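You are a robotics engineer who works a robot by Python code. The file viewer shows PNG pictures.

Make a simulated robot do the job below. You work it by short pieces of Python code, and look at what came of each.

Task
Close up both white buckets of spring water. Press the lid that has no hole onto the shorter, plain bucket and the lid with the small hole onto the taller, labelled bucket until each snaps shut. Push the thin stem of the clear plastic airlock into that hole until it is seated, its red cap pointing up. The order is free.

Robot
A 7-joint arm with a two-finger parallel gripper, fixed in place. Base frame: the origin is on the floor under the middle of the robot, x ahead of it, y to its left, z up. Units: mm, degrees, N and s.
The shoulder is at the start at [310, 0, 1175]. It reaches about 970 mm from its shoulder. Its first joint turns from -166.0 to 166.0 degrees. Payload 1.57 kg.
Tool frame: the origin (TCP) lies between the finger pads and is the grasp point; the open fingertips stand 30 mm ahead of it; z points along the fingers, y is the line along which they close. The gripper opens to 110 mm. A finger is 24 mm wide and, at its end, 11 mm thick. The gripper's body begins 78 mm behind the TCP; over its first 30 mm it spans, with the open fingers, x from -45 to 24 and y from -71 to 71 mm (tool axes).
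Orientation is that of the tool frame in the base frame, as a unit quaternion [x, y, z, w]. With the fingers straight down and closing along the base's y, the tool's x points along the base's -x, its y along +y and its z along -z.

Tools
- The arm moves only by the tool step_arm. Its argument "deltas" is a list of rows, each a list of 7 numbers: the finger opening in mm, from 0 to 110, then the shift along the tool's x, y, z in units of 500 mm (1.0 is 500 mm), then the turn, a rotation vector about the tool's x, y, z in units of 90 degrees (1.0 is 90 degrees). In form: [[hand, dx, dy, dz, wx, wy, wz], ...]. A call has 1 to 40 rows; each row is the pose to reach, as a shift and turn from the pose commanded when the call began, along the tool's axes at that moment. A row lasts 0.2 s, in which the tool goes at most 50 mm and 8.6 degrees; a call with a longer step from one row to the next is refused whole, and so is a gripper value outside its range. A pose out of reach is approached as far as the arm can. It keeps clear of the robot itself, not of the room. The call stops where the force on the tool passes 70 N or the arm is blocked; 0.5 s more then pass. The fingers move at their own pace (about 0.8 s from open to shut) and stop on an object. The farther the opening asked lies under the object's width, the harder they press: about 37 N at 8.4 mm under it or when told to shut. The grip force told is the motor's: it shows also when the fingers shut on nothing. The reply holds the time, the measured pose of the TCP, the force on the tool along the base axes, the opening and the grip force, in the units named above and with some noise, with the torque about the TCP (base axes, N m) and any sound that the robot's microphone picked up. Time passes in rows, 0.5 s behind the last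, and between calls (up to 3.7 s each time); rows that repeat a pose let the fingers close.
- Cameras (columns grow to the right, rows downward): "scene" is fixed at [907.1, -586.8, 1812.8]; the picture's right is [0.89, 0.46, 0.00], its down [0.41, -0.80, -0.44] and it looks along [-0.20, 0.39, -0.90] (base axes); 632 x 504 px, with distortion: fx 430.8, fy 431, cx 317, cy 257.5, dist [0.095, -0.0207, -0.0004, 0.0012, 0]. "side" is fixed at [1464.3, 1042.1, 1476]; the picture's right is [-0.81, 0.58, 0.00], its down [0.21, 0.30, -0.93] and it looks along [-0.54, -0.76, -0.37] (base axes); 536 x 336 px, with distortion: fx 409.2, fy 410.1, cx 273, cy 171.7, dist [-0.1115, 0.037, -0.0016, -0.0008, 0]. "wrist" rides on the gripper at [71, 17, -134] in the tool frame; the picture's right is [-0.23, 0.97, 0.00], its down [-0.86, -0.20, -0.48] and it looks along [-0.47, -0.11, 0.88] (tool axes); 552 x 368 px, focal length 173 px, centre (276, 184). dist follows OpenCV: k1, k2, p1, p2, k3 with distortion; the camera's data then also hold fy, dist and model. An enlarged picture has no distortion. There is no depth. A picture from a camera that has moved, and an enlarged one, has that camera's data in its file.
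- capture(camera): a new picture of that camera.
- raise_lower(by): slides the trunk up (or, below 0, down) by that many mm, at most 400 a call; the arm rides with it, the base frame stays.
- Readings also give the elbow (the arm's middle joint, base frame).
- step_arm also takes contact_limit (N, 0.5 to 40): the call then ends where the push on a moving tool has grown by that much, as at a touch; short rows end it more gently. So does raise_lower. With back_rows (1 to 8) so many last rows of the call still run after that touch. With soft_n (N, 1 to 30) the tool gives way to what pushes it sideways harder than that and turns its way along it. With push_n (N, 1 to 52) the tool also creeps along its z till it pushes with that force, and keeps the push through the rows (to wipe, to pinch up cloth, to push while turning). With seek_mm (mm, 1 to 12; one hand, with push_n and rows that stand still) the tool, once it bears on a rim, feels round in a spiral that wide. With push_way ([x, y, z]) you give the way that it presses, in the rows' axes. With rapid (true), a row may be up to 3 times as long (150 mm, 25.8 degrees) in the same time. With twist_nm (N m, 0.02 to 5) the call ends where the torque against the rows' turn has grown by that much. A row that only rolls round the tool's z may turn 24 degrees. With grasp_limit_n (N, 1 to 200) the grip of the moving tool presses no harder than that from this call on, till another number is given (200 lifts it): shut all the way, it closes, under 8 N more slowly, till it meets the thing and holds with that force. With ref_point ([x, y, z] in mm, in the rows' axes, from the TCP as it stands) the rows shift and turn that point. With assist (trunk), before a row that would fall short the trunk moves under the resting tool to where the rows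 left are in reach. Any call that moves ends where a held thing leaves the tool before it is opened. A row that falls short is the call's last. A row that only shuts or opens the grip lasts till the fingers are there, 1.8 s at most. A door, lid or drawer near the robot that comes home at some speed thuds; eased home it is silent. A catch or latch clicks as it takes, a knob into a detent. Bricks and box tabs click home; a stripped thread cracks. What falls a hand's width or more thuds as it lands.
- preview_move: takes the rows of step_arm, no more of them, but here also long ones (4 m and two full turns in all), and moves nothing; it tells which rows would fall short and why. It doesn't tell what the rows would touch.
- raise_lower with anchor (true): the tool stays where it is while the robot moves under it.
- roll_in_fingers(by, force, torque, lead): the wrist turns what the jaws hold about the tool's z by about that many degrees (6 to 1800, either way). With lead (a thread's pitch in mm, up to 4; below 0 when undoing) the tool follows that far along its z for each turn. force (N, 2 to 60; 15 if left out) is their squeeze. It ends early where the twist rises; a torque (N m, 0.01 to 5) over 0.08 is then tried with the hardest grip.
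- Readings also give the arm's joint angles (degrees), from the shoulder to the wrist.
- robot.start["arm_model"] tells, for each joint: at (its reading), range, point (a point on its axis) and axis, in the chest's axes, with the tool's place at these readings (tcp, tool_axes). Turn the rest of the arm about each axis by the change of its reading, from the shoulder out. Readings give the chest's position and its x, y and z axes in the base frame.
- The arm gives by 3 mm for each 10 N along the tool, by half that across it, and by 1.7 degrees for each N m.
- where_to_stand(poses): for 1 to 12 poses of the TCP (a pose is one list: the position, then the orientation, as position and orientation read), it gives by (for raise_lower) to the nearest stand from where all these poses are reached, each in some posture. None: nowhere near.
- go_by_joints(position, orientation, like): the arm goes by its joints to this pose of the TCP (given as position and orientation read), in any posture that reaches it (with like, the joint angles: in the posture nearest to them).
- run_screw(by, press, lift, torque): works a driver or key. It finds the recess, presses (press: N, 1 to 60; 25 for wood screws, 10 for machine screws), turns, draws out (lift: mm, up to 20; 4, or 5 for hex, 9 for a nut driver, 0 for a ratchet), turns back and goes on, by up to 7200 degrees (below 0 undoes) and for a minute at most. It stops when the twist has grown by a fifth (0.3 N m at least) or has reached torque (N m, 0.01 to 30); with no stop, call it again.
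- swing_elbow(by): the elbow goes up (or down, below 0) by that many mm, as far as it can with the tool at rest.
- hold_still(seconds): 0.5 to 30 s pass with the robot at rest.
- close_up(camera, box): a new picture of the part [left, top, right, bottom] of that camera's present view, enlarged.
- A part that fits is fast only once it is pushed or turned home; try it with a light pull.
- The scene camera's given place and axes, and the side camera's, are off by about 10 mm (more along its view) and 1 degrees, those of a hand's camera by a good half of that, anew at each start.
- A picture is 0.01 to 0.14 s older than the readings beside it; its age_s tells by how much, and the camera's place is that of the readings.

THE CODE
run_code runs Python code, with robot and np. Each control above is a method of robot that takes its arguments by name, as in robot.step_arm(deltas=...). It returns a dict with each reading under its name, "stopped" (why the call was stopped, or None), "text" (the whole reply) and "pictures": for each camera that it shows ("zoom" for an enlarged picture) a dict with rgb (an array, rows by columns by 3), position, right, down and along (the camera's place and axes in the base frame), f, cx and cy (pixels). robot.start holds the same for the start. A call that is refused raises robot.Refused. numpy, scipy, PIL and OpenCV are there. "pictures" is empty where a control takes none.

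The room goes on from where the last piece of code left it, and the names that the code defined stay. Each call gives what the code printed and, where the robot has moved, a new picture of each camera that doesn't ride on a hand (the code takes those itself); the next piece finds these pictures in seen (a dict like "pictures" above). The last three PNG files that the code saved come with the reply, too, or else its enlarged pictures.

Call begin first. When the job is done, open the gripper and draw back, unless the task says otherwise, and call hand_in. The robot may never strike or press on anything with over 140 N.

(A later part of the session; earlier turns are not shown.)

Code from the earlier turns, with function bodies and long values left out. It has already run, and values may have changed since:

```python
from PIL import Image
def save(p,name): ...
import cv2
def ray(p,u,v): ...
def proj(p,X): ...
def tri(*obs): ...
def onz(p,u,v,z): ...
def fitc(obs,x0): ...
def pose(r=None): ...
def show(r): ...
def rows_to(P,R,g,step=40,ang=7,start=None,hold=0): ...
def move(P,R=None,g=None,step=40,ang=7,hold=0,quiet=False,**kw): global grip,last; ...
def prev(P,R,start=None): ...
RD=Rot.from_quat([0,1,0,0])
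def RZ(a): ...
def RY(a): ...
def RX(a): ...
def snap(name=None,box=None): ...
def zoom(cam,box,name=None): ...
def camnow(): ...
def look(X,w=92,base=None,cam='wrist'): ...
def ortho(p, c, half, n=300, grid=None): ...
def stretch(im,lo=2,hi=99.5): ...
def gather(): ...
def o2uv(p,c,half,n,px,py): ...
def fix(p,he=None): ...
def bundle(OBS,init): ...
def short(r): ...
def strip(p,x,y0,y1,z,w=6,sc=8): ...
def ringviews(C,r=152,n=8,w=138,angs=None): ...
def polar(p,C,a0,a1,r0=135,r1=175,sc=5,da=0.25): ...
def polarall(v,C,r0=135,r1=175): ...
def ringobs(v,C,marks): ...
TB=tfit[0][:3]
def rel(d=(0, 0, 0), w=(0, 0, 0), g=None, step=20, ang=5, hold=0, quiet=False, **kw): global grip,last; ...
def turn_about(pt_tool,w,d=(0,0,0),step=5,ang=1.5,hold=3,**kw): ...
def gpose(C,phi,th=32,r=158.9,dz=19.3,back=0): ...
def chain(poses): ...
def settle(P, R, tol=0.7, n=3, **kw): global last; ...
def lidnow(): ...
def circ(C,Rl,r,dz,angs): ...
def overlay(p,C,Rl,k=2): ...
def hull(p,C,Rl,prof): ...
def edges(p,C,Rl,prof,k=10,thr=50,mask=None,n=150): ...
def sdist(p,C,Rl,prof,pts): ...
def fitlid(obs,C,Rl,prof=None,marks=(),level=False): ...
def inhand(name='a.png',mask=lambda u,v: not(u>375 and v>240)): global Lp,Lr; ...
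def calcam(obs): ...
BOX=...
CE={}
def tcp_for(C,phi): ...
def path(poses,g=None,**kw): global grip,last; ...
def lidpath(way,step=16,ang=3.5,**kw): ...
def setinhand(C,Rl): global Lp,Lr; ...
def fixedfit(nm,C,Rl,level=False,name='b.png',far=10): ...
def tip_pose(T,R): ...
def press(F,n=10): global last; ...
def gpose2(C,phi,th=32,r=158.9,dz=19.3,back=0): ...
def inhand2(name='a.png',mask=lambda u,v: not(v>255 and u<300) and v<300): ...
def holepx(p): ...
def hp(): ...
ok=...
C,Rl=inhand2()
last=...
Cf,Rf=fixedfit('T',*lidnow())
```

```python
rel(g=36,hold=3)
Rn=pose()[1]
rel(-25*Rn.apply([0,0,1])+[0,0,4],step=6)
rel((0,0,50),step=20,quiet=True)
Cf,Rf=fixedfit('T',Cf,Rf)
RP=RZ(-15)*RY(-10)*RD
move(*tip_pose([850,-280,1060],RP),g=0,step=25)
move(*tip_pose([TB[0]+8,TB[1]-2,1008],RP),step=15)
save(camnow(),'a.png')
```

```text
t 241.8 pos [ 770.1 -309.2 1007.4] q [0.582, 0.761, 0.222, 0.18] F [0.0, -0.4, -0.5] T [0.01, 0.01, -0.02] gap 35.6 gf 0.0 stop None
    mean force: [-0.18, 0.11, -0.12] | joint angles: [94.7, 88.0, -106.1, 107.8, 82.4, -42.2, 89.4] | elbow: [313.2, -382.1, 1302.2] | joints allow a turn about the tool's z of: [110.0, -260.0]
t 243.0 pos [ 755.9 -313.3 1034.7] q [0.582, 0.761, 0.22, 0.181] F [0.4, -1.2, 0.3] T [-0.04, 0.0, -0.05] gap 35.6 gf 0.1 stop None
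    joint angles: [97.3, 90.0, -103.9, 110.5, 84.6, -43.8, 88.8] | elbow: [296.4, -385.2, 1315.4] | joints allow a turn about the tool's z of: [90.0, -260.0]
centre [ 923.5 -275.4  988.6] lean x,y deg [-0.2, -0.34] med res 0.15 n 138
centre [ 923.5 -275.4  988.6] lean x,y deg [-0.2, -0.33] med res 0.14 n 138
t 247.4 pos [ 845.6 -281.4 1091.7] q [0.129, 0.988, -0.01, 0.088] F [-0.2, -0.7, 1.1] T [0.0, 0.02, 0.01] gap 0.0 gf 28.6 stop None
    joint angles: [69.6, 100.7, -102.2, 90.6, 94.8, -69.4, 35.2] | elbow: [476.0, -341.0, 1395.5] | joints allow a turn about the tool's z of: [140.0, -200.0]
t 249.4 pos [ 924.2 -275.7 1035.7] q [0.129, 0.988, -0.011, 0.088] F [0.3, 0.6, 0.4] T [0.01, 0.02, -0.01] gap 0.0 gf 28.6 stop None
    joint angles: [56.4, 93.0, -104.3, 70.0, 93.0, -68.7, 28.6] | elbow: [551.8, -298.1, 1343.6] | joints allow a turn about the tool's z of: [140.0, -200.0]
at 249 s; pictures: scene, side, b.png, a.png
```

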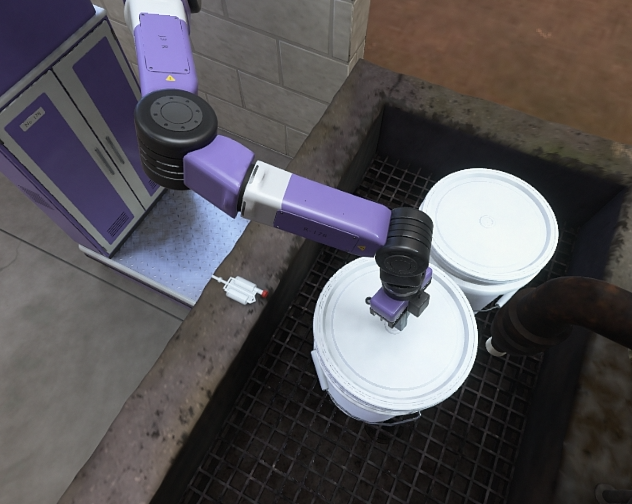

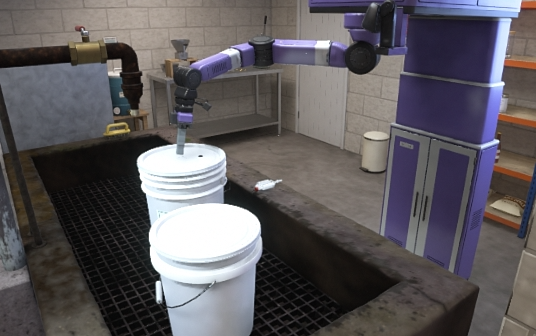

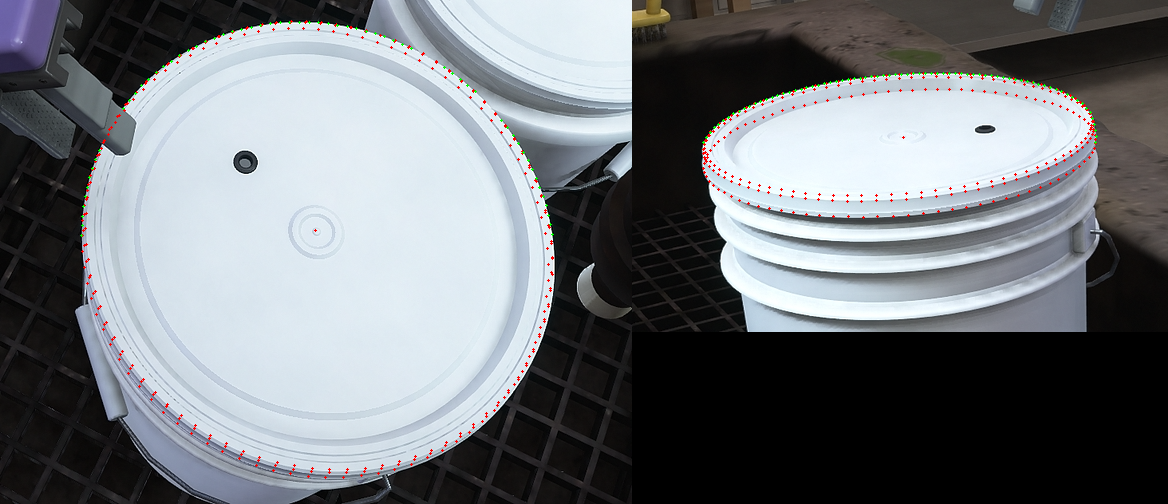

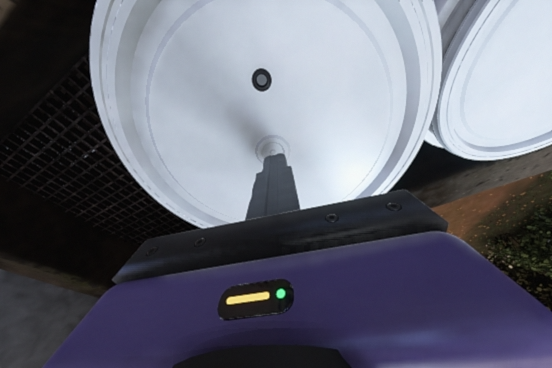

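```python
holeviews=[look([858,-257,990.5])]
rel((2,0,-6),step=5,quiet=True)
rel((0,0,-16),step=1.5,contact_limit=4)
heard=False
for F in (25,45,52):
    press(F)
    if 'heard' in last['text']: heard=True;break
for i in range(8):
    if heard or last['stopped'] or last['mean force'][2]>65: break
    rel((0,0,-1.1),step=0.6,hold=5)
    heard='heard' in last['text']
print('heard',heard)
if heard or last['stopped']: rel((0,0,35),step=4)
```

```text
t 252.1 pos [ 927.9 -273.8 1023. ] q [0.129, 0.988, -0.011, 0.088] F [-0.3, -0.6, 2.0] T [-0.03, 0.0, -0.02] gap 0.0 gf 28.7 stop stopped in row 8: the force on the tool changed by as much as was asked; the commanded pose now lies on the row's line, as far along as the tool got
    joint angles: [55.8, 91.5, -104.6, 68.8, 91.9, -68.0, 28.4] | elbow: [555.8, -293.8, 1334.2] | joints allow a turn about the tool's z of: [140.0, -200.0] | stopped in row 8: the force on the tool changed by as much as was asked; the commanded pose now lies on the row's line, as far along as the tool got
t 254.2 pos [ 928.1 -273.7 1022.9] q [0.128, 0.988, -0.013, 0.085] F [-2.2, -0.4, 25.5] T [0.01, 0.22, 0.0] gap 0.0 gf 28.8 stop None
    mean force: [-1.54, -0.13, 21.91] | joint angles: [55.4, 91.3, -104.4, 68.3, 91.6, -68.5, 28.3] | elbow: [558.4, -290.5, 1331.0] | joints allow a turn about the tool's z of: [140.0, -200.0]
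t 256.4 pos [ 928.1 -273.7 1022.8] q [0.128, 0.988, -0.013, 0.085] F [-4.3, 0.3, 45.2] T [0.07, 0.39, -0.02] gap 0.0 gf 28.7 stop None
    mean force: [-4.15, -0.2, 42.84] | joint angles: [55.4, 91.0, -104.1, 68.0, 91.4, -68.7, 28.1] | elbow: [557.7, -292.1, 1329.8] | joints allow a turn about the tool's z of: [140.0, -200.0]
t 258.6 pos [ 928.5 -271.8 1023.2] q [0.128, 0.988, -0.012, 0.083] F [-7.2, 2.2, 50.6] T [0.16, 0.54, -0.01] gap 0.0 gf 28.8 stop None
    mean force: [-8.18, 1.89, 51.76] | joint angles: [55.3, 91.0, -103.9, 67.9, 91.5, -69.1, 28.0] | elbow: [557.0, -295.0, 1330.7] | joints allow a turn about the tool's z of: [140.0, -200.0] | heard: snap
heard True
t 260.9 pos [ 927.7 -274.5 1031.9] q [0.129, 0.988, -0.013, 0.084] F [-0.7, 0.1, -0.8] T [-0.01, 0.03, 0.02] gap 0.0 gf 28.7 stop None
    joint angles: [56.1, 91.6, -102.9, 69.3, 91.1, -69.9, 28.6] | elbow: [554.1, -297.4, 1337.9] | joints allow a turn about the tool's z of: [140.0, -200.0]
at 261 s; pictures: scene, side, 398_zoom.png
```

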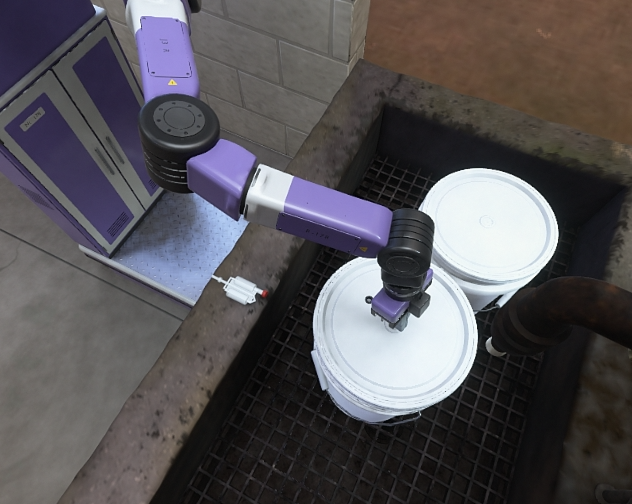

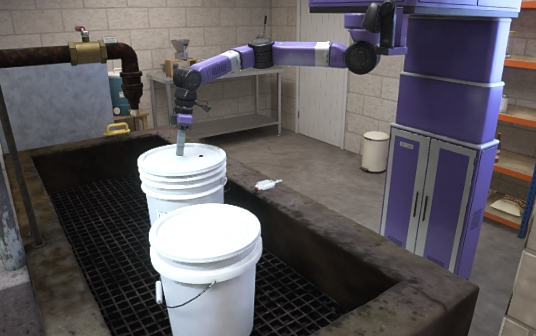

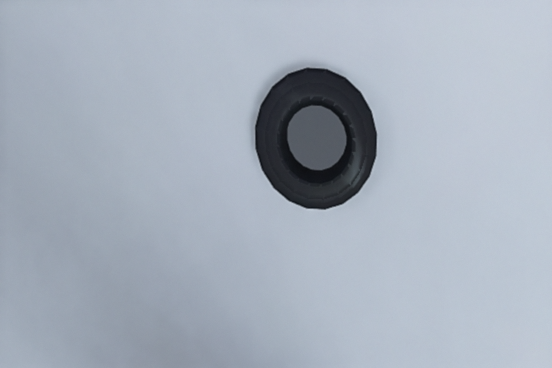

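```python
HOg=np.array([858,-257,990.5])
def holecentre(p,X):
    im=ortho(fix(p),X,20,400);g=im.astype(float).mean(2)
    valid=im.sum(2)>0;bg=np.median(g[valid])
    m=((g<bg*0.62)&valid).astype('uint8')
    cs,_=cv2.findContours(m,cv2.RETR_EXTERNAL,cv2.CHAIN_APPROX_NONE);c=max(cs,key=cv2.contourArea)
    (x,y),ax,_=cv2.fitEllipse(c)
    cv2.circle(im,(int(x),int(y)),2,(255,0,0),-1)
    return o2uv(fix(p),X,20,400,x,y),np.array(ax)*0.1,im
hobs=[];ims=[]
for T,Rr in [([900,-270,1030],RZ(-15)*RY(-10)*RD),([860,-260,1030],RZ(0)*RY(-35)*RD),([860,-270,1030],RZ(50)*RY(-25)*RD),([860,-240,1030],RZ(-50)*RY(-25)*RD)]:
    move(*tip_pose(T,Rr),quiet=True,hold=1);last=robot.hold_still(seconds=0.5)
    if short(last):break
    p=look(HOg);uv,ax,im=holecentre(p,HOg);print(ax);hobs.append((fix(p),*uv));ims.append(im[50:350,50:350])
Image.fromarray(np.hstack(ims)).save('a.png')
HO,res=tri(*hobs);print(HO,res)
move(*gpose2([TB[0],TB[1],988.5],-165,back=85),g=42,step=25)
Cf,Rf=fixedfit('T',Cf,Rf)
```

```text
[16.9 17.1]
[16.9 18.1]
[16.9 17.8]
[15.6 25.3]
[ 858.2 -250.8  998.7] [3.0, 5.2, 4.2, 9.5]
t 273.3 pos [ 727.2 -326.6 1080.2] q [0.585, 0.762, 0.22, 0.169] F [0.5, 0.7, -0.3] T [-0.01, -0.04, -0.03] gap 42.0 gf 0.1 stop None
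    joint angles: [103.0, 82.1, -94.8, 111.8, 84.5, -56.5, 83.1] | elbow: [262.9, -377.0, 1299.2] | joints allow a turn about the tool's z of: [90.0, -250.0]
centre [ 922.3 -273.9  989.5] lean x,y deg [-0.21, -0.35] med res 0.15 n 141
centre [ 922.3 -273.9  989.5] lean x,y deg [-0.21, -0.34] med res 0.15 n 141
at 273 s; pictures: scene, side, a.png, b.png
```

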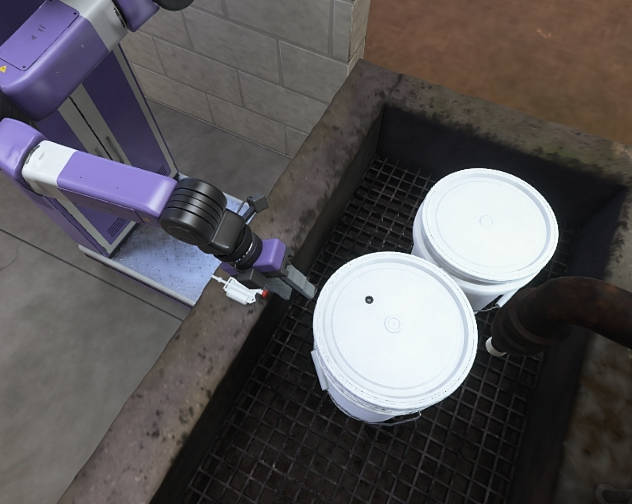

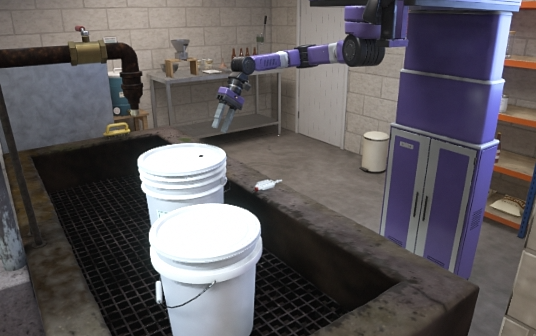

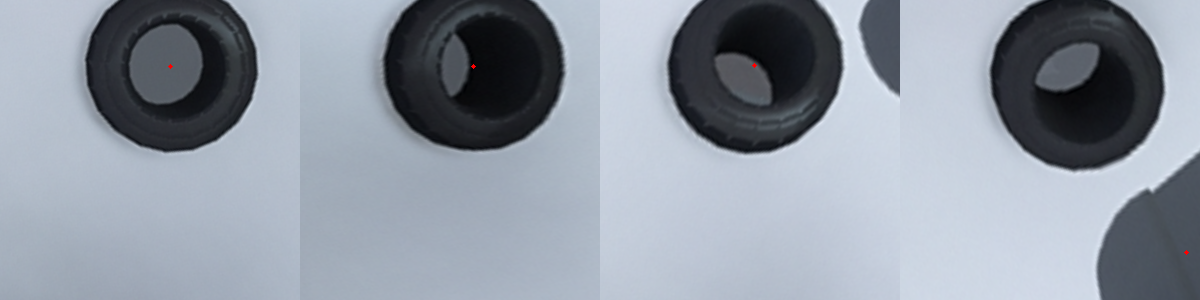

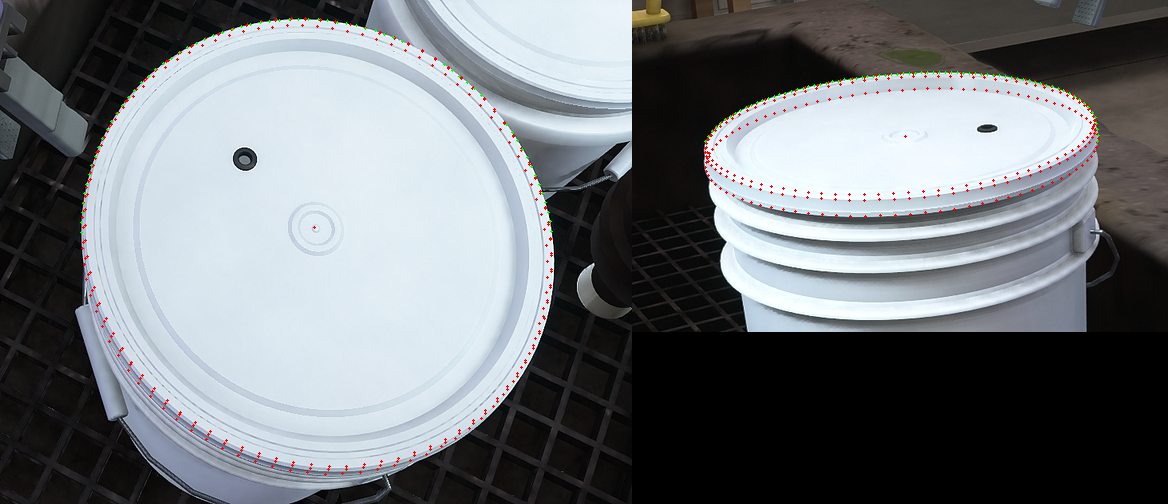

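```python
hobs[3]=(hobs[3][0],*o2uv(hobs[3][0],HOg,20,400,228,132))
HO,res=tri(*hobs);print(HO,res)
LT=np.array([922.6,-274.3,989.5])
P,R=gpose2(LT,-165,back=22);move(P,R,g=38,step=15);settle(P,R)
P,R=gpose2(LT,-165);rel(P-pose()[0],step=3,contact_limit=2.5,hold=1);print(P)
rel(g=30,hold=2)
rel(g=0,hold=4)
z0=pose()[0][2]
for i in range(9):
    rel((0,0,0.8),step=1,hold=4,quiet=True);print(pose()[0],last['mean force'],'heard' in last['text'])
    if last['mean force'][2]<-5.5: break
rel((0,0,-2),step=1,quiet=True)
rel(g=38,hold=3)
Rn=pose()[1]
rel(-30*Rn.apply([0,0,1])+[0,0,4],step=6,quiet=True)
rel((-20,0,40),step=20)
```

```text
[ 859.5 -248.8  991.4] [0.5, 0.2, 1.3, 1.0]
t 274.9 pos [ 758.2 -319.2 1028.4] q [0.584, 0.763, 0.221, 0.168] F [0.4, 0.0, 0.3] T [0.01, -0.01, -0.01] gap 38.0 gf 0.0 stop None
    joint angles: [98.0, 78.3, -98.6, 106.7, 79.7, -53.3, 83.8] | elbow: [291.4, -372.0, 1271.3] | joints allow a turn about the tool's z of: [90.0, -250.0]
settled [ 758.8 -319.9 1026.4] err [-1.   1.5  1.1] [-0.2  0.   0.1]
t 282.8 pos [ 769.9 -315.  1007.6] q [0.586, 0.762, 0.22, 0.166] F [0.3, 0.2, 0.2] T [0.02, 0.02, -0.01] gap 38.0 gf 0.0 stop None
    joint angles: [96.0, 77.1, -100.0, 104.2, 78.3, -51.8, 83.9] | elbow: [309.3, -370.7, 1261.8] | joints allow a turn about the tool's z of: [110.0, -260.0]
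[ 769.1 -315.4 1008.8]
t 283.8 pos [ 771.4 -316.5 1009.5] q [0.584, 0.763, 0.221, 0.168] F [2.5, 0.5, 2.2] T [0.01, -0.04, 0.04] gap 30.6 gf 1.9 stop None
    mean force: [1.59, 0.17, 1.18] | joint angles: [96.0, 77.1, -99.9, 104.3, 78.4, -51.7, 83.8] | elbow: [309.3, -370.7, 1261.8] | joints allow a turn about the tool's z of: [110.0, -260.0]
t 285.4 pos [ 771.8 -316.4 1009.9] q [0.583, 0.764, 0.22, 0.167] F [3.9, 0.0, 1.2] T [-0.09, -0.04, -0.06] gap 28.6 gf 36.1 stop None
    mean force: [3.33, 0.43, 1.25] | joint angles: [95.8, 77.2, -99.9, 104.2, 78.4, -51.9, 83.8] | elbow: [311.9, -373.8, 1263.9] | joints allow a turn about the tool's z of: [110.0, -260.0]
[ 771.7 -316.4 1009.8] [3.72, 0.6, 1.03] False
[ 771.7 -316.4 1009.9] [2.86, 0.28, -1.59] False
[ 771.7 -316.4 1009.9] [3.43, 0.13, -3.6] False
[ 771.7 -316.4 1009.9] [3.65, 0.24, -5.77] False
t 292.0 pos [ 771.5 -314.6 1010.8] q [0.582, 0.765, 0.219, 0.166] F [0.0, 0.0, 1.0] T [-0.03, 0.02, 0.01] gap 37.3 gf 0.1 stop None
    mean force: [0.16, 0.2, -0.54] | joint angles: [95.7, 77.2, -99.7, 104.1, 78.6, -52.2, 83.5] | elbow: [312.9, -371.9, 1262.0] | joints allow a turn about the tool's z of: [110.0, -260.0]
t 294.6 pos [ 733.  -318.  1080.3] q [0.585, 0.763, 0.218, 0.166] F [-0.3, -0.5, 0.2] T [0.02, 0.01, 0.0] gap 37.3 gf 0.1 stop None
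    joint angles: [101.8, 82.6, -94.7, 112.1, 84.0, -56.7, 85.0] | elbow: [270.5, -377.9, 1302.2] | joints allow a turn about the tool's z of: [90.0, -250.0]
at 295 s; pictures: scene, side
```

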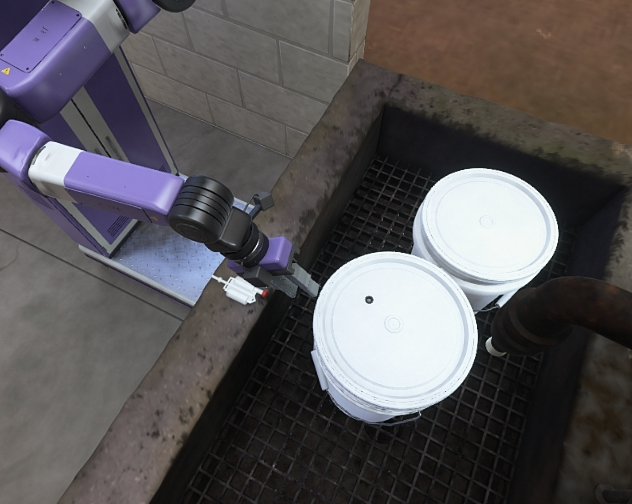

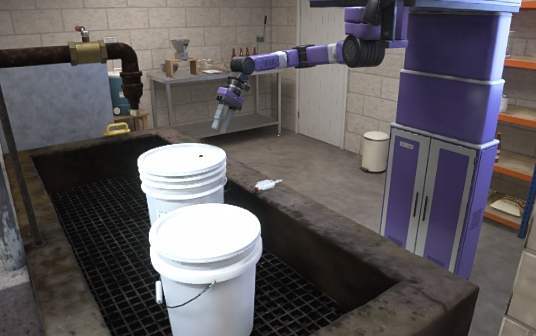

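```python
move([640,-300,1000],RZ(-20)*RY(-5)*RD,g=90,quiet=True)
move([600,-305,890],RY(-0)*RD,hold=2);last=robot.hold_still(seconds=0.5)
AC=np.array([535,-290,786.5])
b=camnow();av1=look(AC,w=230,base=b)
def gridim(p,c,half,n,step=10):
    im=ortho(fix(p),c,half,n);sc=n/2/half
    for x in np.arange(np.ceil((c[0]-half)/step)*step,c[0]+half,step):
        u=int(round((x-c[0])*sc+(n-1)/2));cv2.line(im,(u,n//4),(u,n//4+8),(255,255,0),1);cv2.putText(im,str(int(x)),(u-12,n//4+20),0,0.35,(255,255,0),1)
    for y in np.arange(np.ceil((c[1]-half)/step)*step,c[1]+half,step):
        v=int(round(-(y-c[1])*sc+(n-1)/2));cv2.line(im,(0,v),(8,v),(255,255,0),1);cv2.putText(im,str(int(y)),(10,v+4),0,0.35,(255,255,0),1)
    return im[n//4:3*n//4]
move([540,-330,860],RZ(90)*RY(-25)*RD,hold=2);last=robot.hold_still(seconds=0.5)
b=camnow();av2=look(AC,w=230,base=b);save(av2,'b.png')
Image.fromarray(np.vstack([gridim(p,AC,90,900) for p in (av1,av2)])).save('a.png')
print(fix(av1)['position'],fix(av2)['position'])
```

```text
t 298.3 pos [ 602.1 -305.5  889.4] q [0.0, 1.0, 0.0, 0.002] F [-0.2, -0.8, 0.1] T [-0.05, -0.03, -0.01] gap 90.2 gf 0.1 stop None
    mean force: [-0.15, -0.1, -0.37] | joint angles: [94.7, 83.5, -121.7, 109.8, 71.4, -62.8, 21.3] | elbow: [313.1, -375.9, 1300.3] | joints allow a turn about the tool's z of: [190.0, -200.0]
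t 302.2 pos [ 538.  -331.2  861.1] q [0.691, -0.689, -0.154, -0.156] F [-1.3, -0.6, 0.2] T [0.0, 0.0, -0.02] gap 90.2 gf 0.0 stop None
    mean force: [-0.02, 0.09, 0.11] | joint angles: [103.7, 77.0, -120.6, 89.6, 103.1, -65.8, -109.6] | elbow: [256.2, -363.7, 1259.6] | joints allow a turn about the tool's z of: [290.0, -60.0]
[ 534.3 -288.5 1025.4] [ 522.  -447.8  954.7]
at 303 s; pictures: scene, side, b.png, a.png
```

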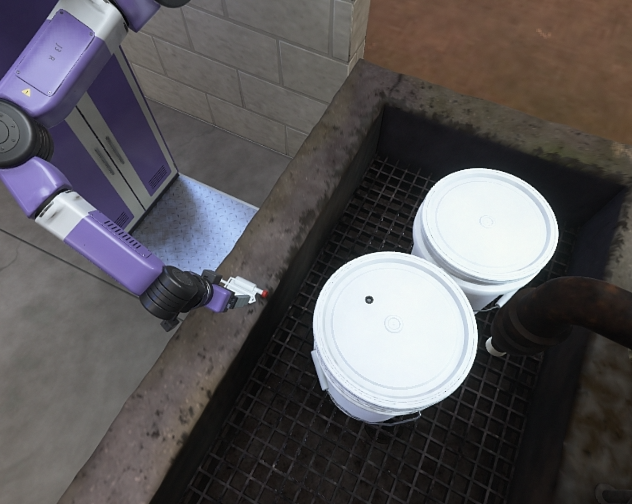

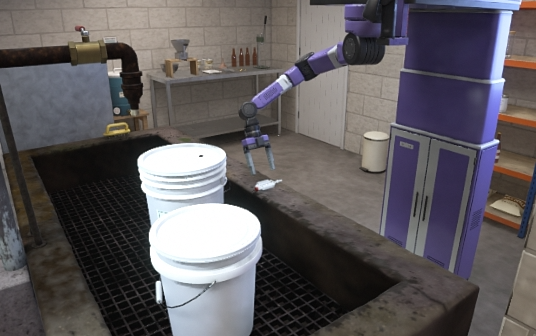

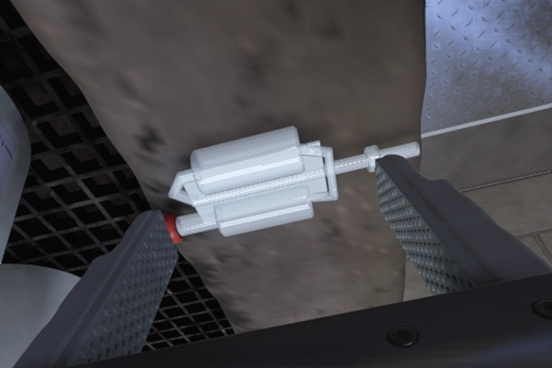

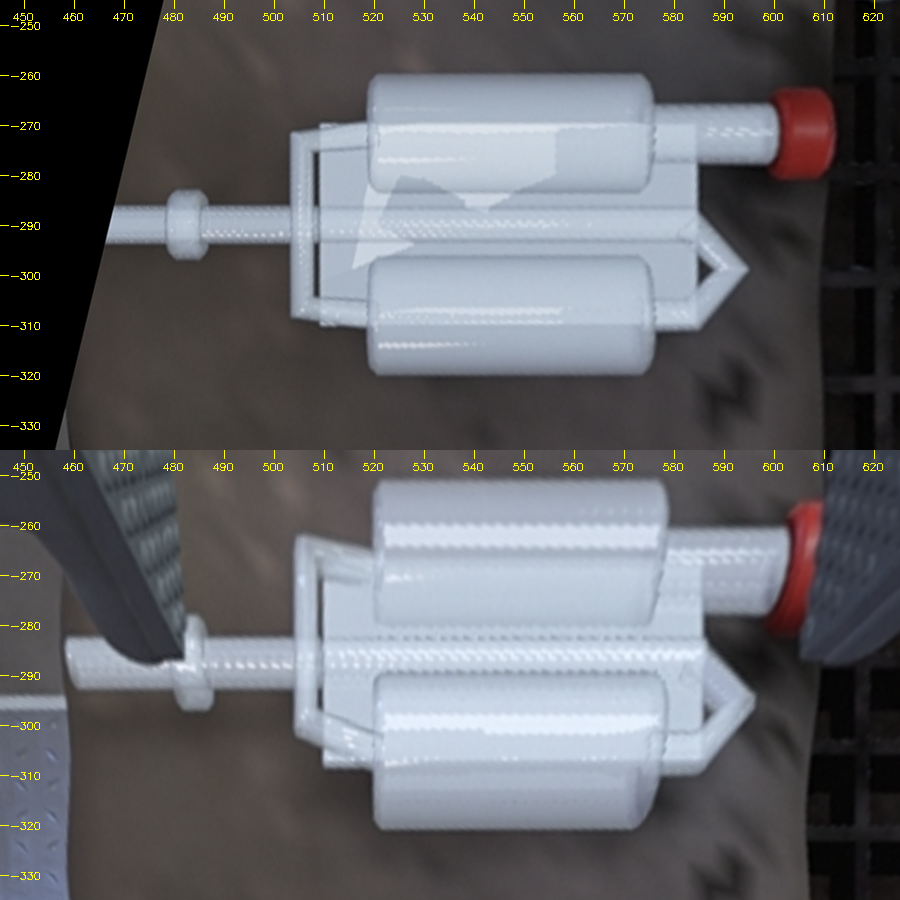

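```python
RA=RY(30)*RD
AX=np.array([545,-289.8,788.5]);PA=AX-24.5*RA.apply([0,0,1])
RI=RY(-60)*RD
print(PA)
for yaw in (0,-20,20):
    chain([([560,-300,930],RZ(30)*RD),(PA+[0,0,70],RA),(PA,RA),(PA+[0,0,150],RA),([620,-280,1080],RD),([700,-270,1120],RZ(yaw)*RI),([838,-249,1120],RZ(yaw)*RI),([838,-249,1065],RZ(yaw)*RI)])
move([560,-300,920],RZ(30)*RD,g=78,quiet=True)
move(PA+[0,0,70],RA)
move(PA+[0,0,22],RA,step=15);settle(PA+[0,0,22],RA)
b=camnow();save(b,'a.png')
zoom('scene',[190,240,310,335],'b.png');
```

```text
[ 557.2 -289.8  809.7]
every row is in reach
every row is in reach
every row is in reach
t 307.0 pos [ 557.1 -290.   879.6] q [-0.005, 0.965, 0.003, -0.261] F [0.3, -0.6, -0.1] T [0.01, -0.05, 0.02] gap 77.9 gf 0.0 stop None
    joint angles: [79.3, 81.0, -125.1, 94.7, 87.2, -84.7, 18.1] | elbow: [410.5, -360.9, 1284.6] | joints allow a turn about the tool's z of: [150.0, -190.0]
t 308.3 pos [ 558.3 -288.7  830.5] q [0.001, 0.966, -0.002, -0.259] F [-0.6, 0.3, -0.1] T [-0.01, 0.0, 0.01] gap 77.9 gf 0.1 stop None
    joint angles: [77.8, 75.8, -127.2, 88.7, 83.5, -82.1, 17.4] | elbow: [415.2, -349.0, 1253.1] | joints allow a turn about the tool's z of: [170.0, -190.0]
settled [ 559.3 -290.9  831.6] err [-2.   1.1  0.2] [ 0.1 -0.   0.1]
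at 315 s; pictures: scene, side, a.png, b.png
```

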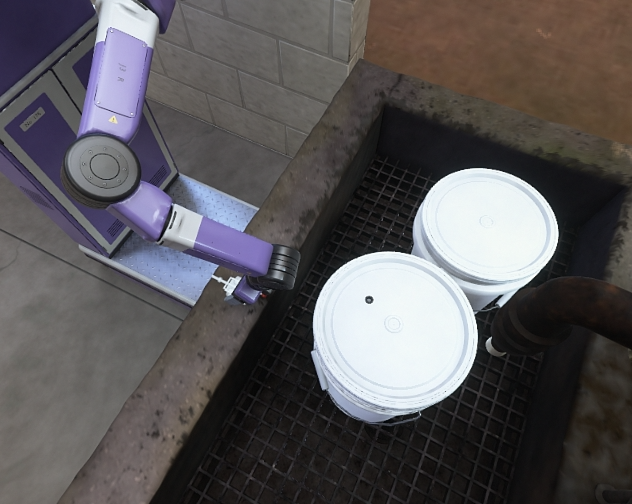

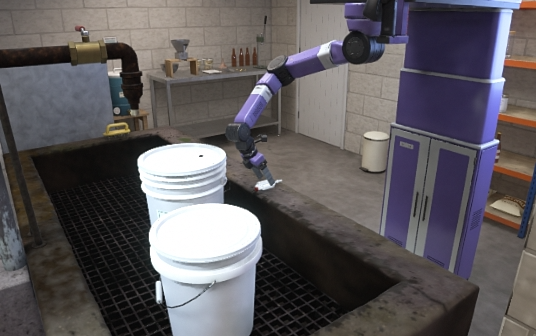

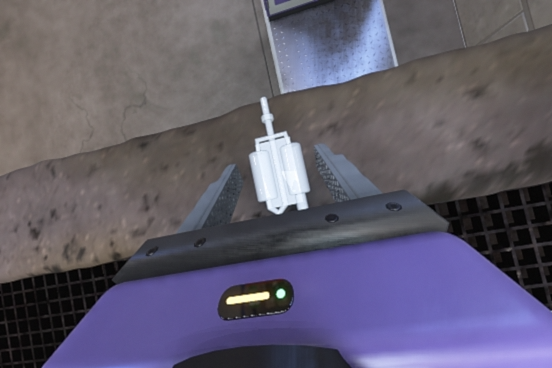

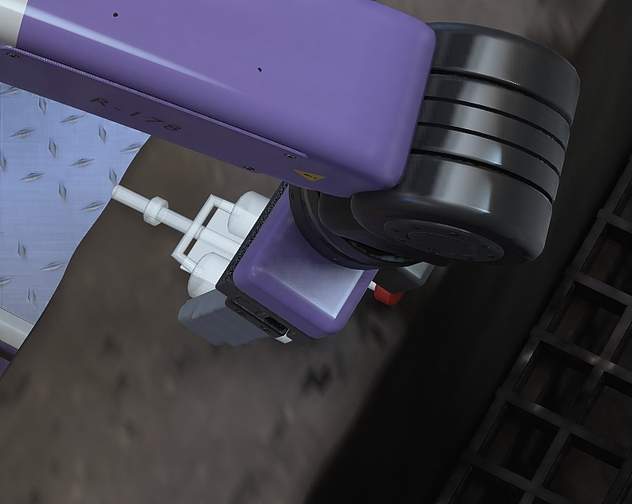

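```python
print(pose()[0])
rel((0,0,-12),step=3,contact_limit=3,quiet=True)
e=PA-pose()[0]
rel((e[0],e[1],-16),step=1.2,contact_limit=3)
if last['stopped']: rel((0,0,1.2),step=1,hold=2)
last=robot.hold_still(seconds=0.6);show(last)
b=camnow();av3=look([520,-290,788.5],w=200,base=b);save(av3,'a.png')
zoom('side',[225,150,315,206],'b.png');
```

```text
[ 555.5 -288.7  833.3]
t 318.9 pos [ 558.2 -289.7  808. ] q [0.0, 0.966, -0.002, -0.259] F [0.2, -0.9, 0.0] T [0.07, -0.03, -0.01] gap 77.8 gf 0.1 stop stopped in row 13: the force on the tool changed by as much as was asked; the commanded pose now lies on the row's line, as far along as the tool got
    joint angles: [76.8, 73.5, -128.4, 84.9, 82.7, -80.4, 15.9] | elbow: [422.1, -341.0, 1238.9] | joints allow a turn about the tool's z of: [160.0, -180.0] | stopped in row 13: the force on the tool changed by as much as was asked; the commanded pose now lies on the row's line, as far along as the tool got
t 319.7 pos [ 556.  -290.9  809.5] q [0.001, 0.966, -0.001, -0.259] F [-0.5, 0.3, -0.4] T [-0.01, 0.03, 0.01] gap 77.9 gf 0.0 stop None
    mean force: [0.43, -0.31, 0.06] | joint angles: [76.8, 73.7, -128.3, 85.2, 82.8, -80.5, 16.0] | elbow: [421.5, -340.2, 1239.2] | joints allow a turn about the tool's z of: [160.0, -180.0]
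t 320.3 pos [ 556.  -290.9  809.5] q [0.001, 0.966, -0.002, -0.259] F [1.1, 0.0, -0.4] T [0.01, 0.0, 0.01] gap 77.9 gf 0.0 stop None
    mean force: [0.02, 0.21, 0.09] | joint angles: [76.8, 73.7, -128.3, 85.1, 82.8, -80.5, 16.0] | elbow: [421.5, -340.2, 1239.2]
at 320 s; pictures: scene, side, a.png, b.png
```

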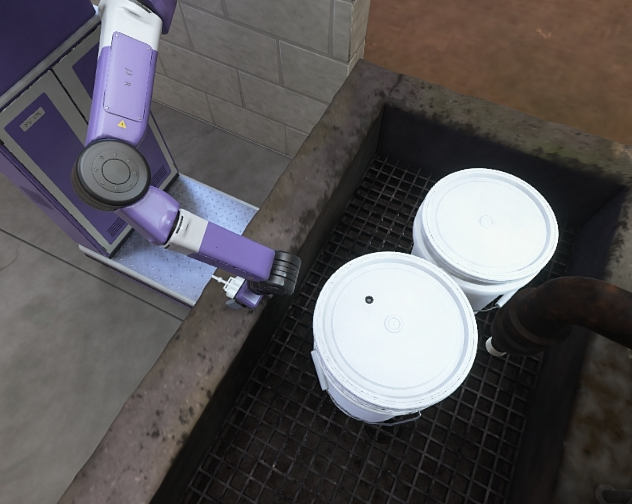

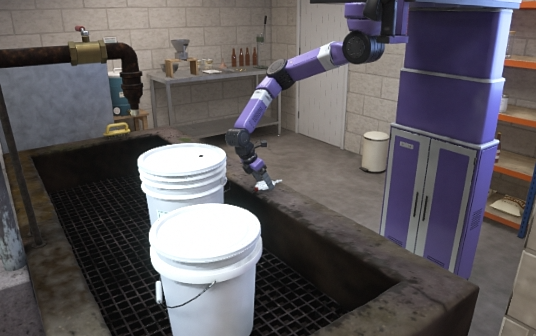

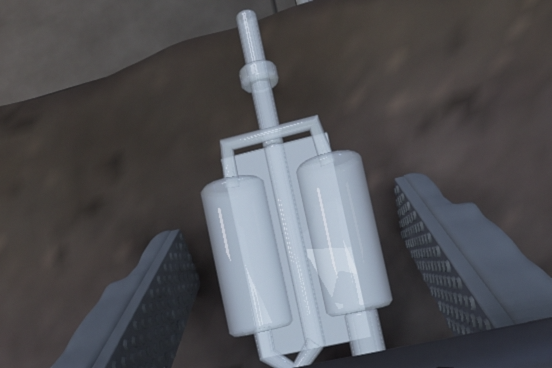

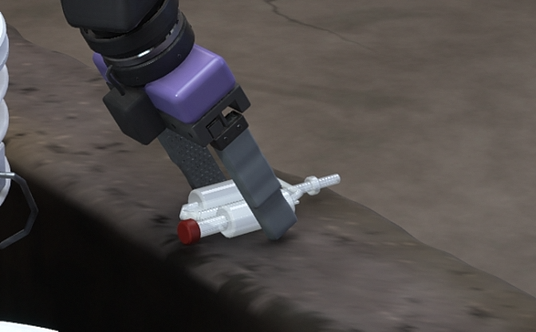

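```python
rel((0.3,0.8,0),g=66,hold=2,quiet=True)
rel(g=58,hold=2)
rel(g=0,hold=4)
Pg,Rg=pose()
aw0=fix(robot.close_up(camera='wrist',box=[190,70,370,190])['pictures']['zoom'])
rel((0,0,15),step=3,hold=3)
aw1=fix(robot.close_up(camera='wrist',box=[190,70,370,190])['pictures']['zoom'])
Image.fromarray(np.vstack([aw0['rgb'],aw1['rgb']]).astype('uint8')).save('a.png')
zoom('side',[225,150,315,206],'b.png');
```

```text
t 322.3 pos [ 557.5 -289.7  808.9] q [0.0, 0.966, -0.002, -0.259] F [-0.8, -0.3, -0.5] T [-0.04, 0.02, -0.04] gap 59.3 gf 5.0 stop None
    mean force: [0.06, 0.05, 0.17] | joint angles: [76.8, 73.6, -128.3, 85.1, 82.7, -80.5, 16.0] | elbow: [420.8, -343.4, 1240.0] | joints allow a turn about the tool's z of: [160.0, -180.0]
t 323.7 pos [ 557.9 -290.   809.3] q [0.0, 0.966, 0.0, -0.259] F [0.2, 0.0, 0.4] T [0.01, 0.04, 0.02] gap 58.2 gf 33.5 stop None
    mean force: [0.17, -0.1, -0.13] | joint angles: [76.7, 73.6, -128.2, 85.1, 82.8, -80.6, 15.9] | elbow: [420.8, -343.4, 1240.0] | joints allow a turn about the tool's z of: [160.0, -180.0]
t 325.4 pos [ 558.  -289.5  825.4] q [0.0, 0.966, 0.0, -0.259] F [0.0, -0.2, 0.1] T [0.03, 0.0, 0.02] gap 58.2 gf 33.9 stop None
    mean force: [-0.18, 0.36, -0.1] | joint angles: [77.5, 75.1, -127.5, 87.5, 83.4, -81.7, 16.7] | elbow: [417.7, -345.0, 1247.3] | joints allow a turn about the tool's z of: [170.0, -180.0]
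at 325 s; pictures: scene, side, a.png, b.png
```

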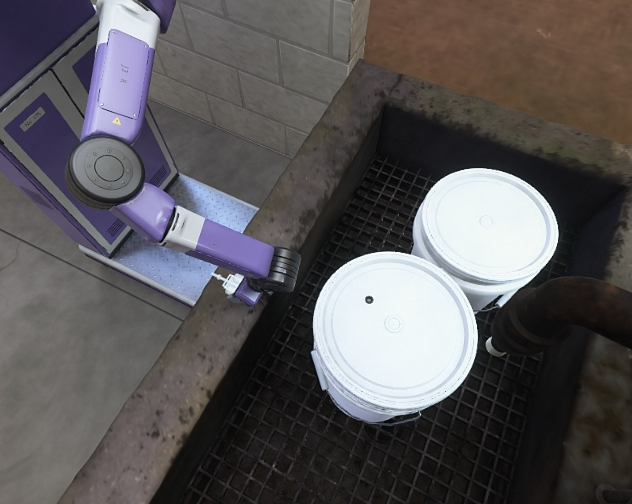

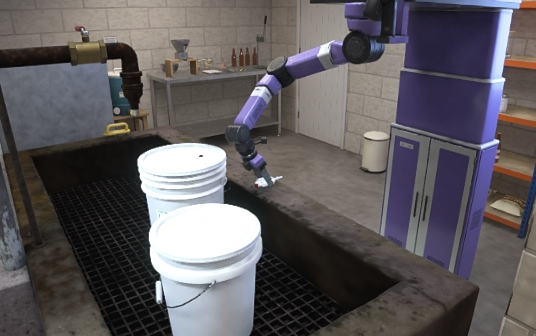

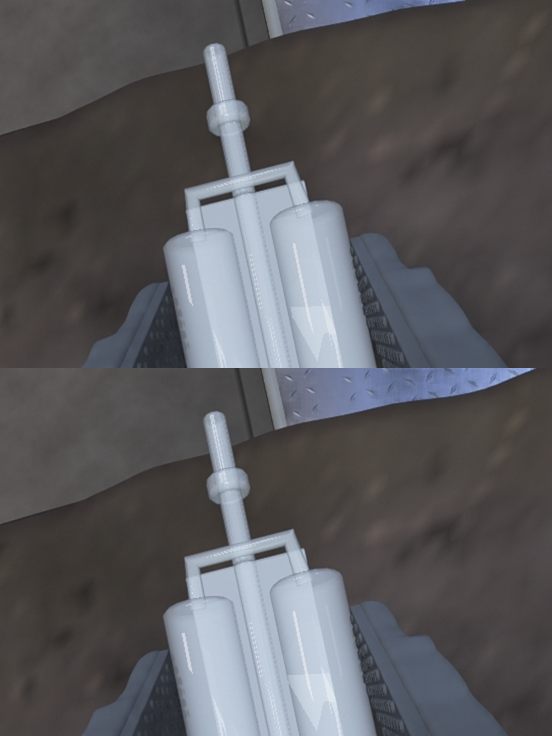

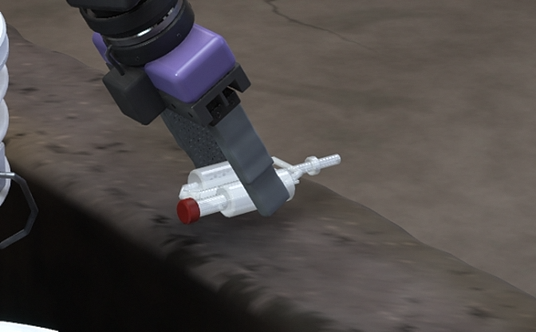

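```python
Tt=Rg.inv().apply(np.array([458.5,-289.8,788.0])-Pg);Dt=Rg.inv().apply([-1,0,0.]);print(Tt,np.round(Dt,3).tolist())
def tipnow():
    p,R=pose();return p+R.apply(Tt),R.apply(Dt)
move([560,-290,1000],RA,step=25,quiet=True)
move([620,-280,1110],RD,step=25,ang=5,quiet=True)
move([700,-260,1140],RI,step=25,ang=5)
move(HO+[0,0,45]-RI.apply(Tt),RI,step=20,quiet=True)
move(HO+[0,0,22]-RI.apply(Tt),RI,step=8,hold=2)
last=robot.hold_still(seconds=0.5)
print(tipnow())
def stemviews():
    w=fix(robot.close_up(camera='wrist',box=[200,45,335,135])['pictures']['zoom'])
    s=fix(zoom('side',[156,108,246,164]),CE['side'])
    c=fix(zoom('scene',[320,245,426,330]),CE['scene'])
    return w,s,c
w,s,c=stemviews()
for q,nm in ((w,'a.png'),(s,'b.png'),(c,'c.png')):
    k=2;im=cv2.resize(np.asarray(q['rgb']).astype('uint8'),None,fx=k,fy=k,interpolation=cv2.INTER_CUBIC)
    T,D=tipnow()
    for X,col in [(T,(255,0,0)),(T-24*D,(255,0,0)),(T-48*D,(255,0,0)),(T-126*D,(255,0,0)),(HO,(0,255,0))]:
        u,v=proj(q,X)[0];cv2.circle(im,(int((u+.5)*k),int((v+.5)*k)),2,col,-1)
    Image.fromarray(im).save(nm)
```

```text
[75.4  0.2 68.2] [0.866, 0.0, 0.5]
t 332.7 pos [ 696.8 -257.4 1140.5] q [-0.001, 0.865, 0.002, 0.502] F [0.2, -0.8, -0.3] T [-0.01, -0.02, -0.02] gap 58.2 gf 33.3 stop None
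    joint angles: [122.2, 68.0, -99.9, 138.4, 47.2, -42.7, 23.8] | elbow: [155.2, -315.6, 1216.9] | joints allow a turn about the tool's z of: [190.0, -190.0]
t 336.1 pos [ 839.3 -248.4 1113.3] q [0.003, 0.866, 0.0, 0.5] F [-1.0, -0.2, -0.7] T [0.05, 0.0, -0.03] gap 58.2 gf 33.0 stop None
    mean force: [-0.17, 0.19, -0.73] | joint angles: [97.3, 62.5, -92.8, 121.1, 38.1, -46.7, 30.6] | elbow: [306.0, -339.3, 1182.8] | joints allow a turn about the tool's z of: [190.0, -190.0]
(array([ 860.7, -247.8, 1013.9]), array([ 0.,  0., -1.]))
at 337 s; pictures: scene, side, a.png, b.png, c.png
```

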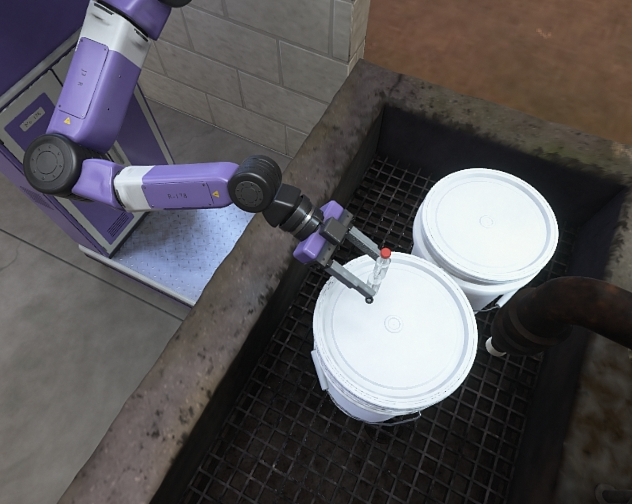

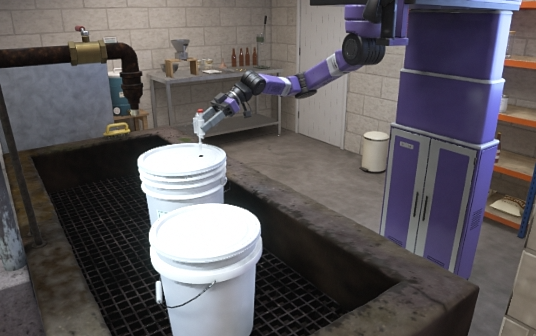

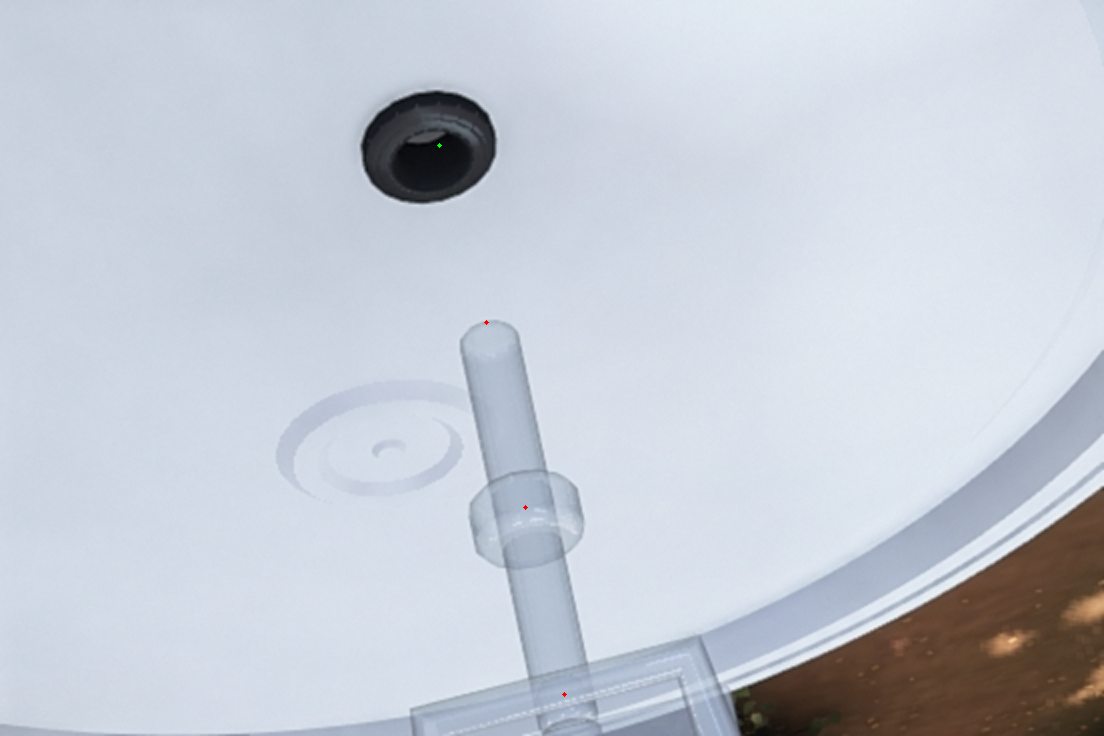

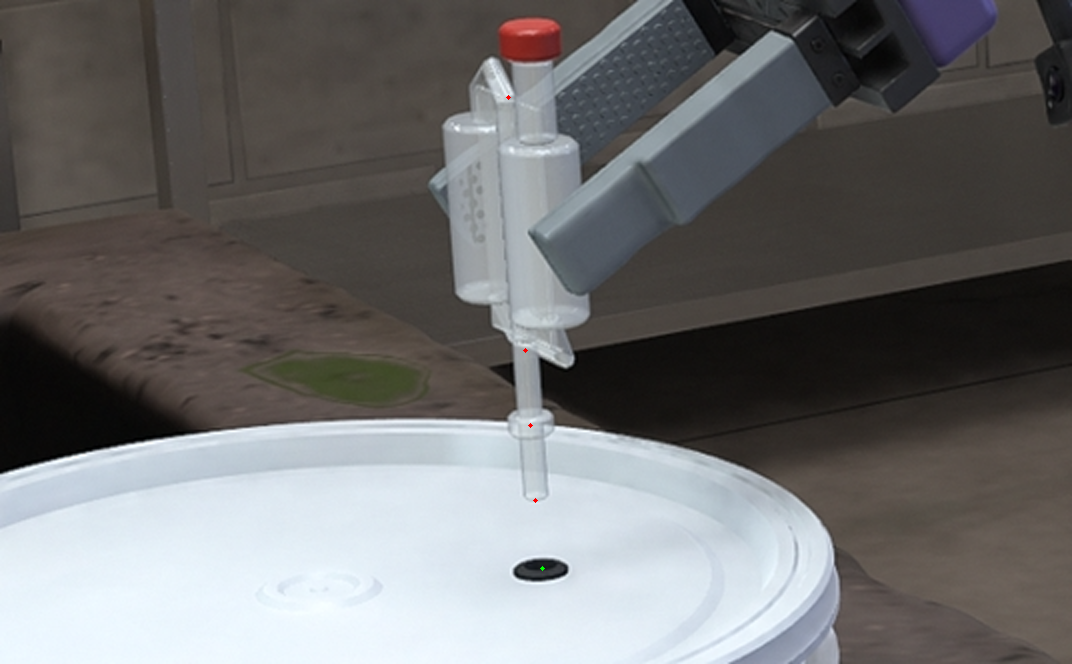

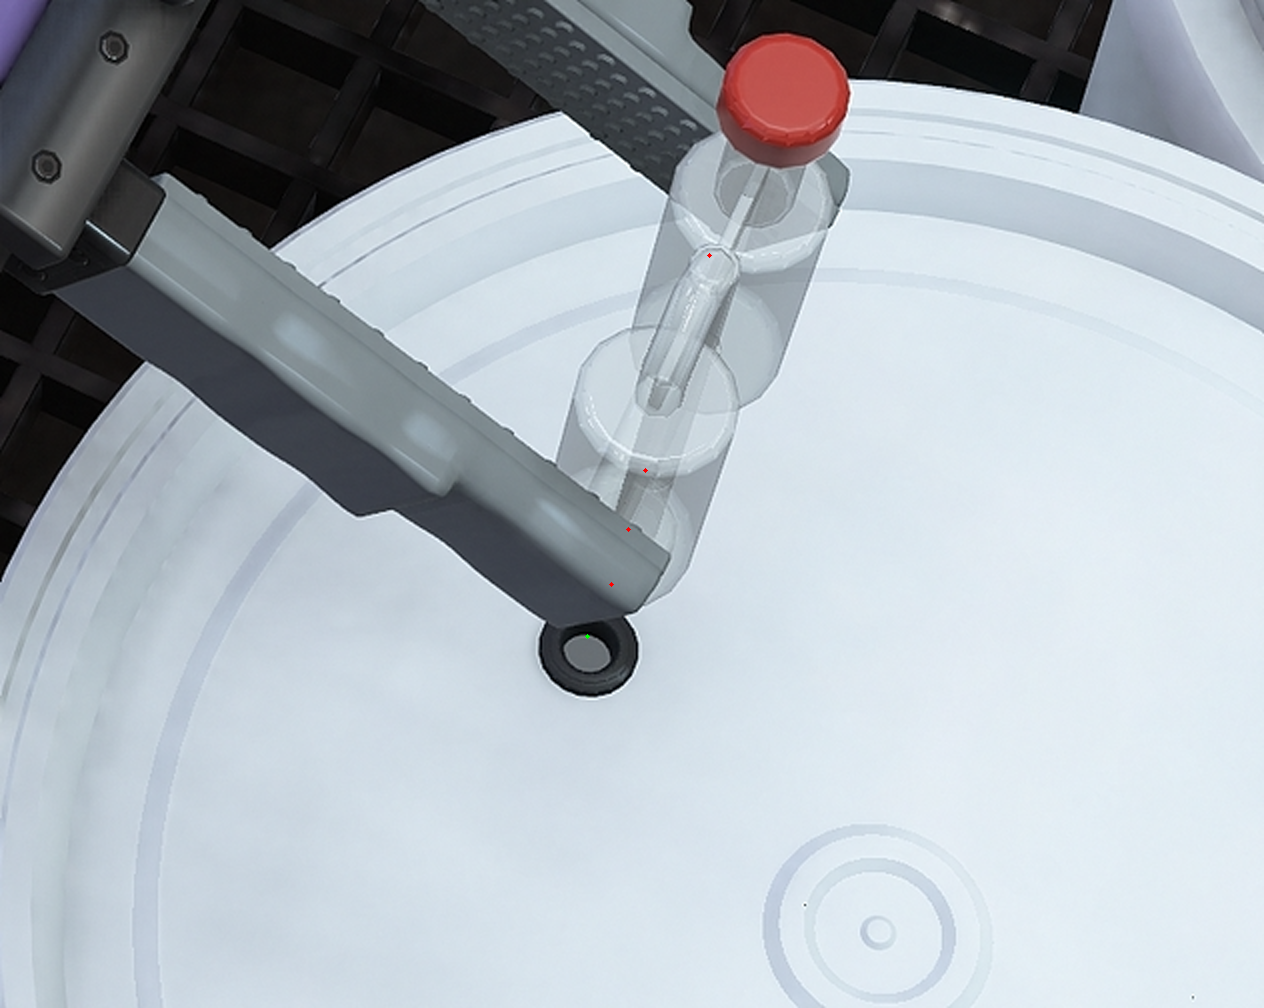

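```python
def px(u,v):return (u/2-.5,v/2-.5)
Hm,r1=tri((w,*px(429.5,148)),(s,*px(541,569.5)));Tm,r2=tri((w,*px(490,341)),(s,*px(535.5,496.5)))
Km,r3=tri((w,*px(527,519)),(s,*px(531.5,423.5)))
print(Hm,r1,Tm,r2,Km,r3,tipnow()[0])
e=Hm-Tm;print(e)
rel((e[0],e[1],e[2]+6),step=3,hold=2)
last=robot.hold_still(seconds=0.5)
def stem2():
    w=fix(robot.close_up(camera='wrist',box=[216,66,308,127])['pictures']['zoom'])
    s=fix(zoom('side',[158,118,246,173]),CE['side'])
    a=cv2.resize(np.asarray(w['rgb']).astype('uint8'),None,fx=2,fy=2,interpolation=cv2.INTER_CUBIC);Image.fromarray(a).save('a.png')
    a=np.asarray(s['rgb']).astype('uint8')[110:270,200:330]
    a=cv2.resize(a,None,fx=5,fy=5,interpolation=cv2.INTER_CUBIC);Image.fromarray(a).save('b.png')
    return w,s
w,s=stem2()
```

```text
[ 859.7 -250.   990.9] [0.3, 0.3] [ 861.1 -247.7 1015.6] [0.4, 0.4] [ 860.7 -247.8 1039. ] [0.4, 0.4] [ 860.7 -247.8 1013.9]
[ -1.4  -2.3 -24.8]
t 338.5 pos [ 837.8 -250.2 1094.2] q [0.003, 0.866, 0.0, 0.5] F [0.3, 0.5, -0.3] T [0.0, 0.01, 0.0] gap 58.2 gf 33.3 stop None
    mean force: [0.11, -0.29, -0.33] | joint angles: [98.3, 60.8, -94.7, 119.9, 36.8, -45.0, 29.3] | elbow: [297.4, -332.1, 1173.9] | joints allow a turn about the tool's z of: [190.0, -320.0]
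at 339 s; pictures: scene, side, a.png, b.png
```

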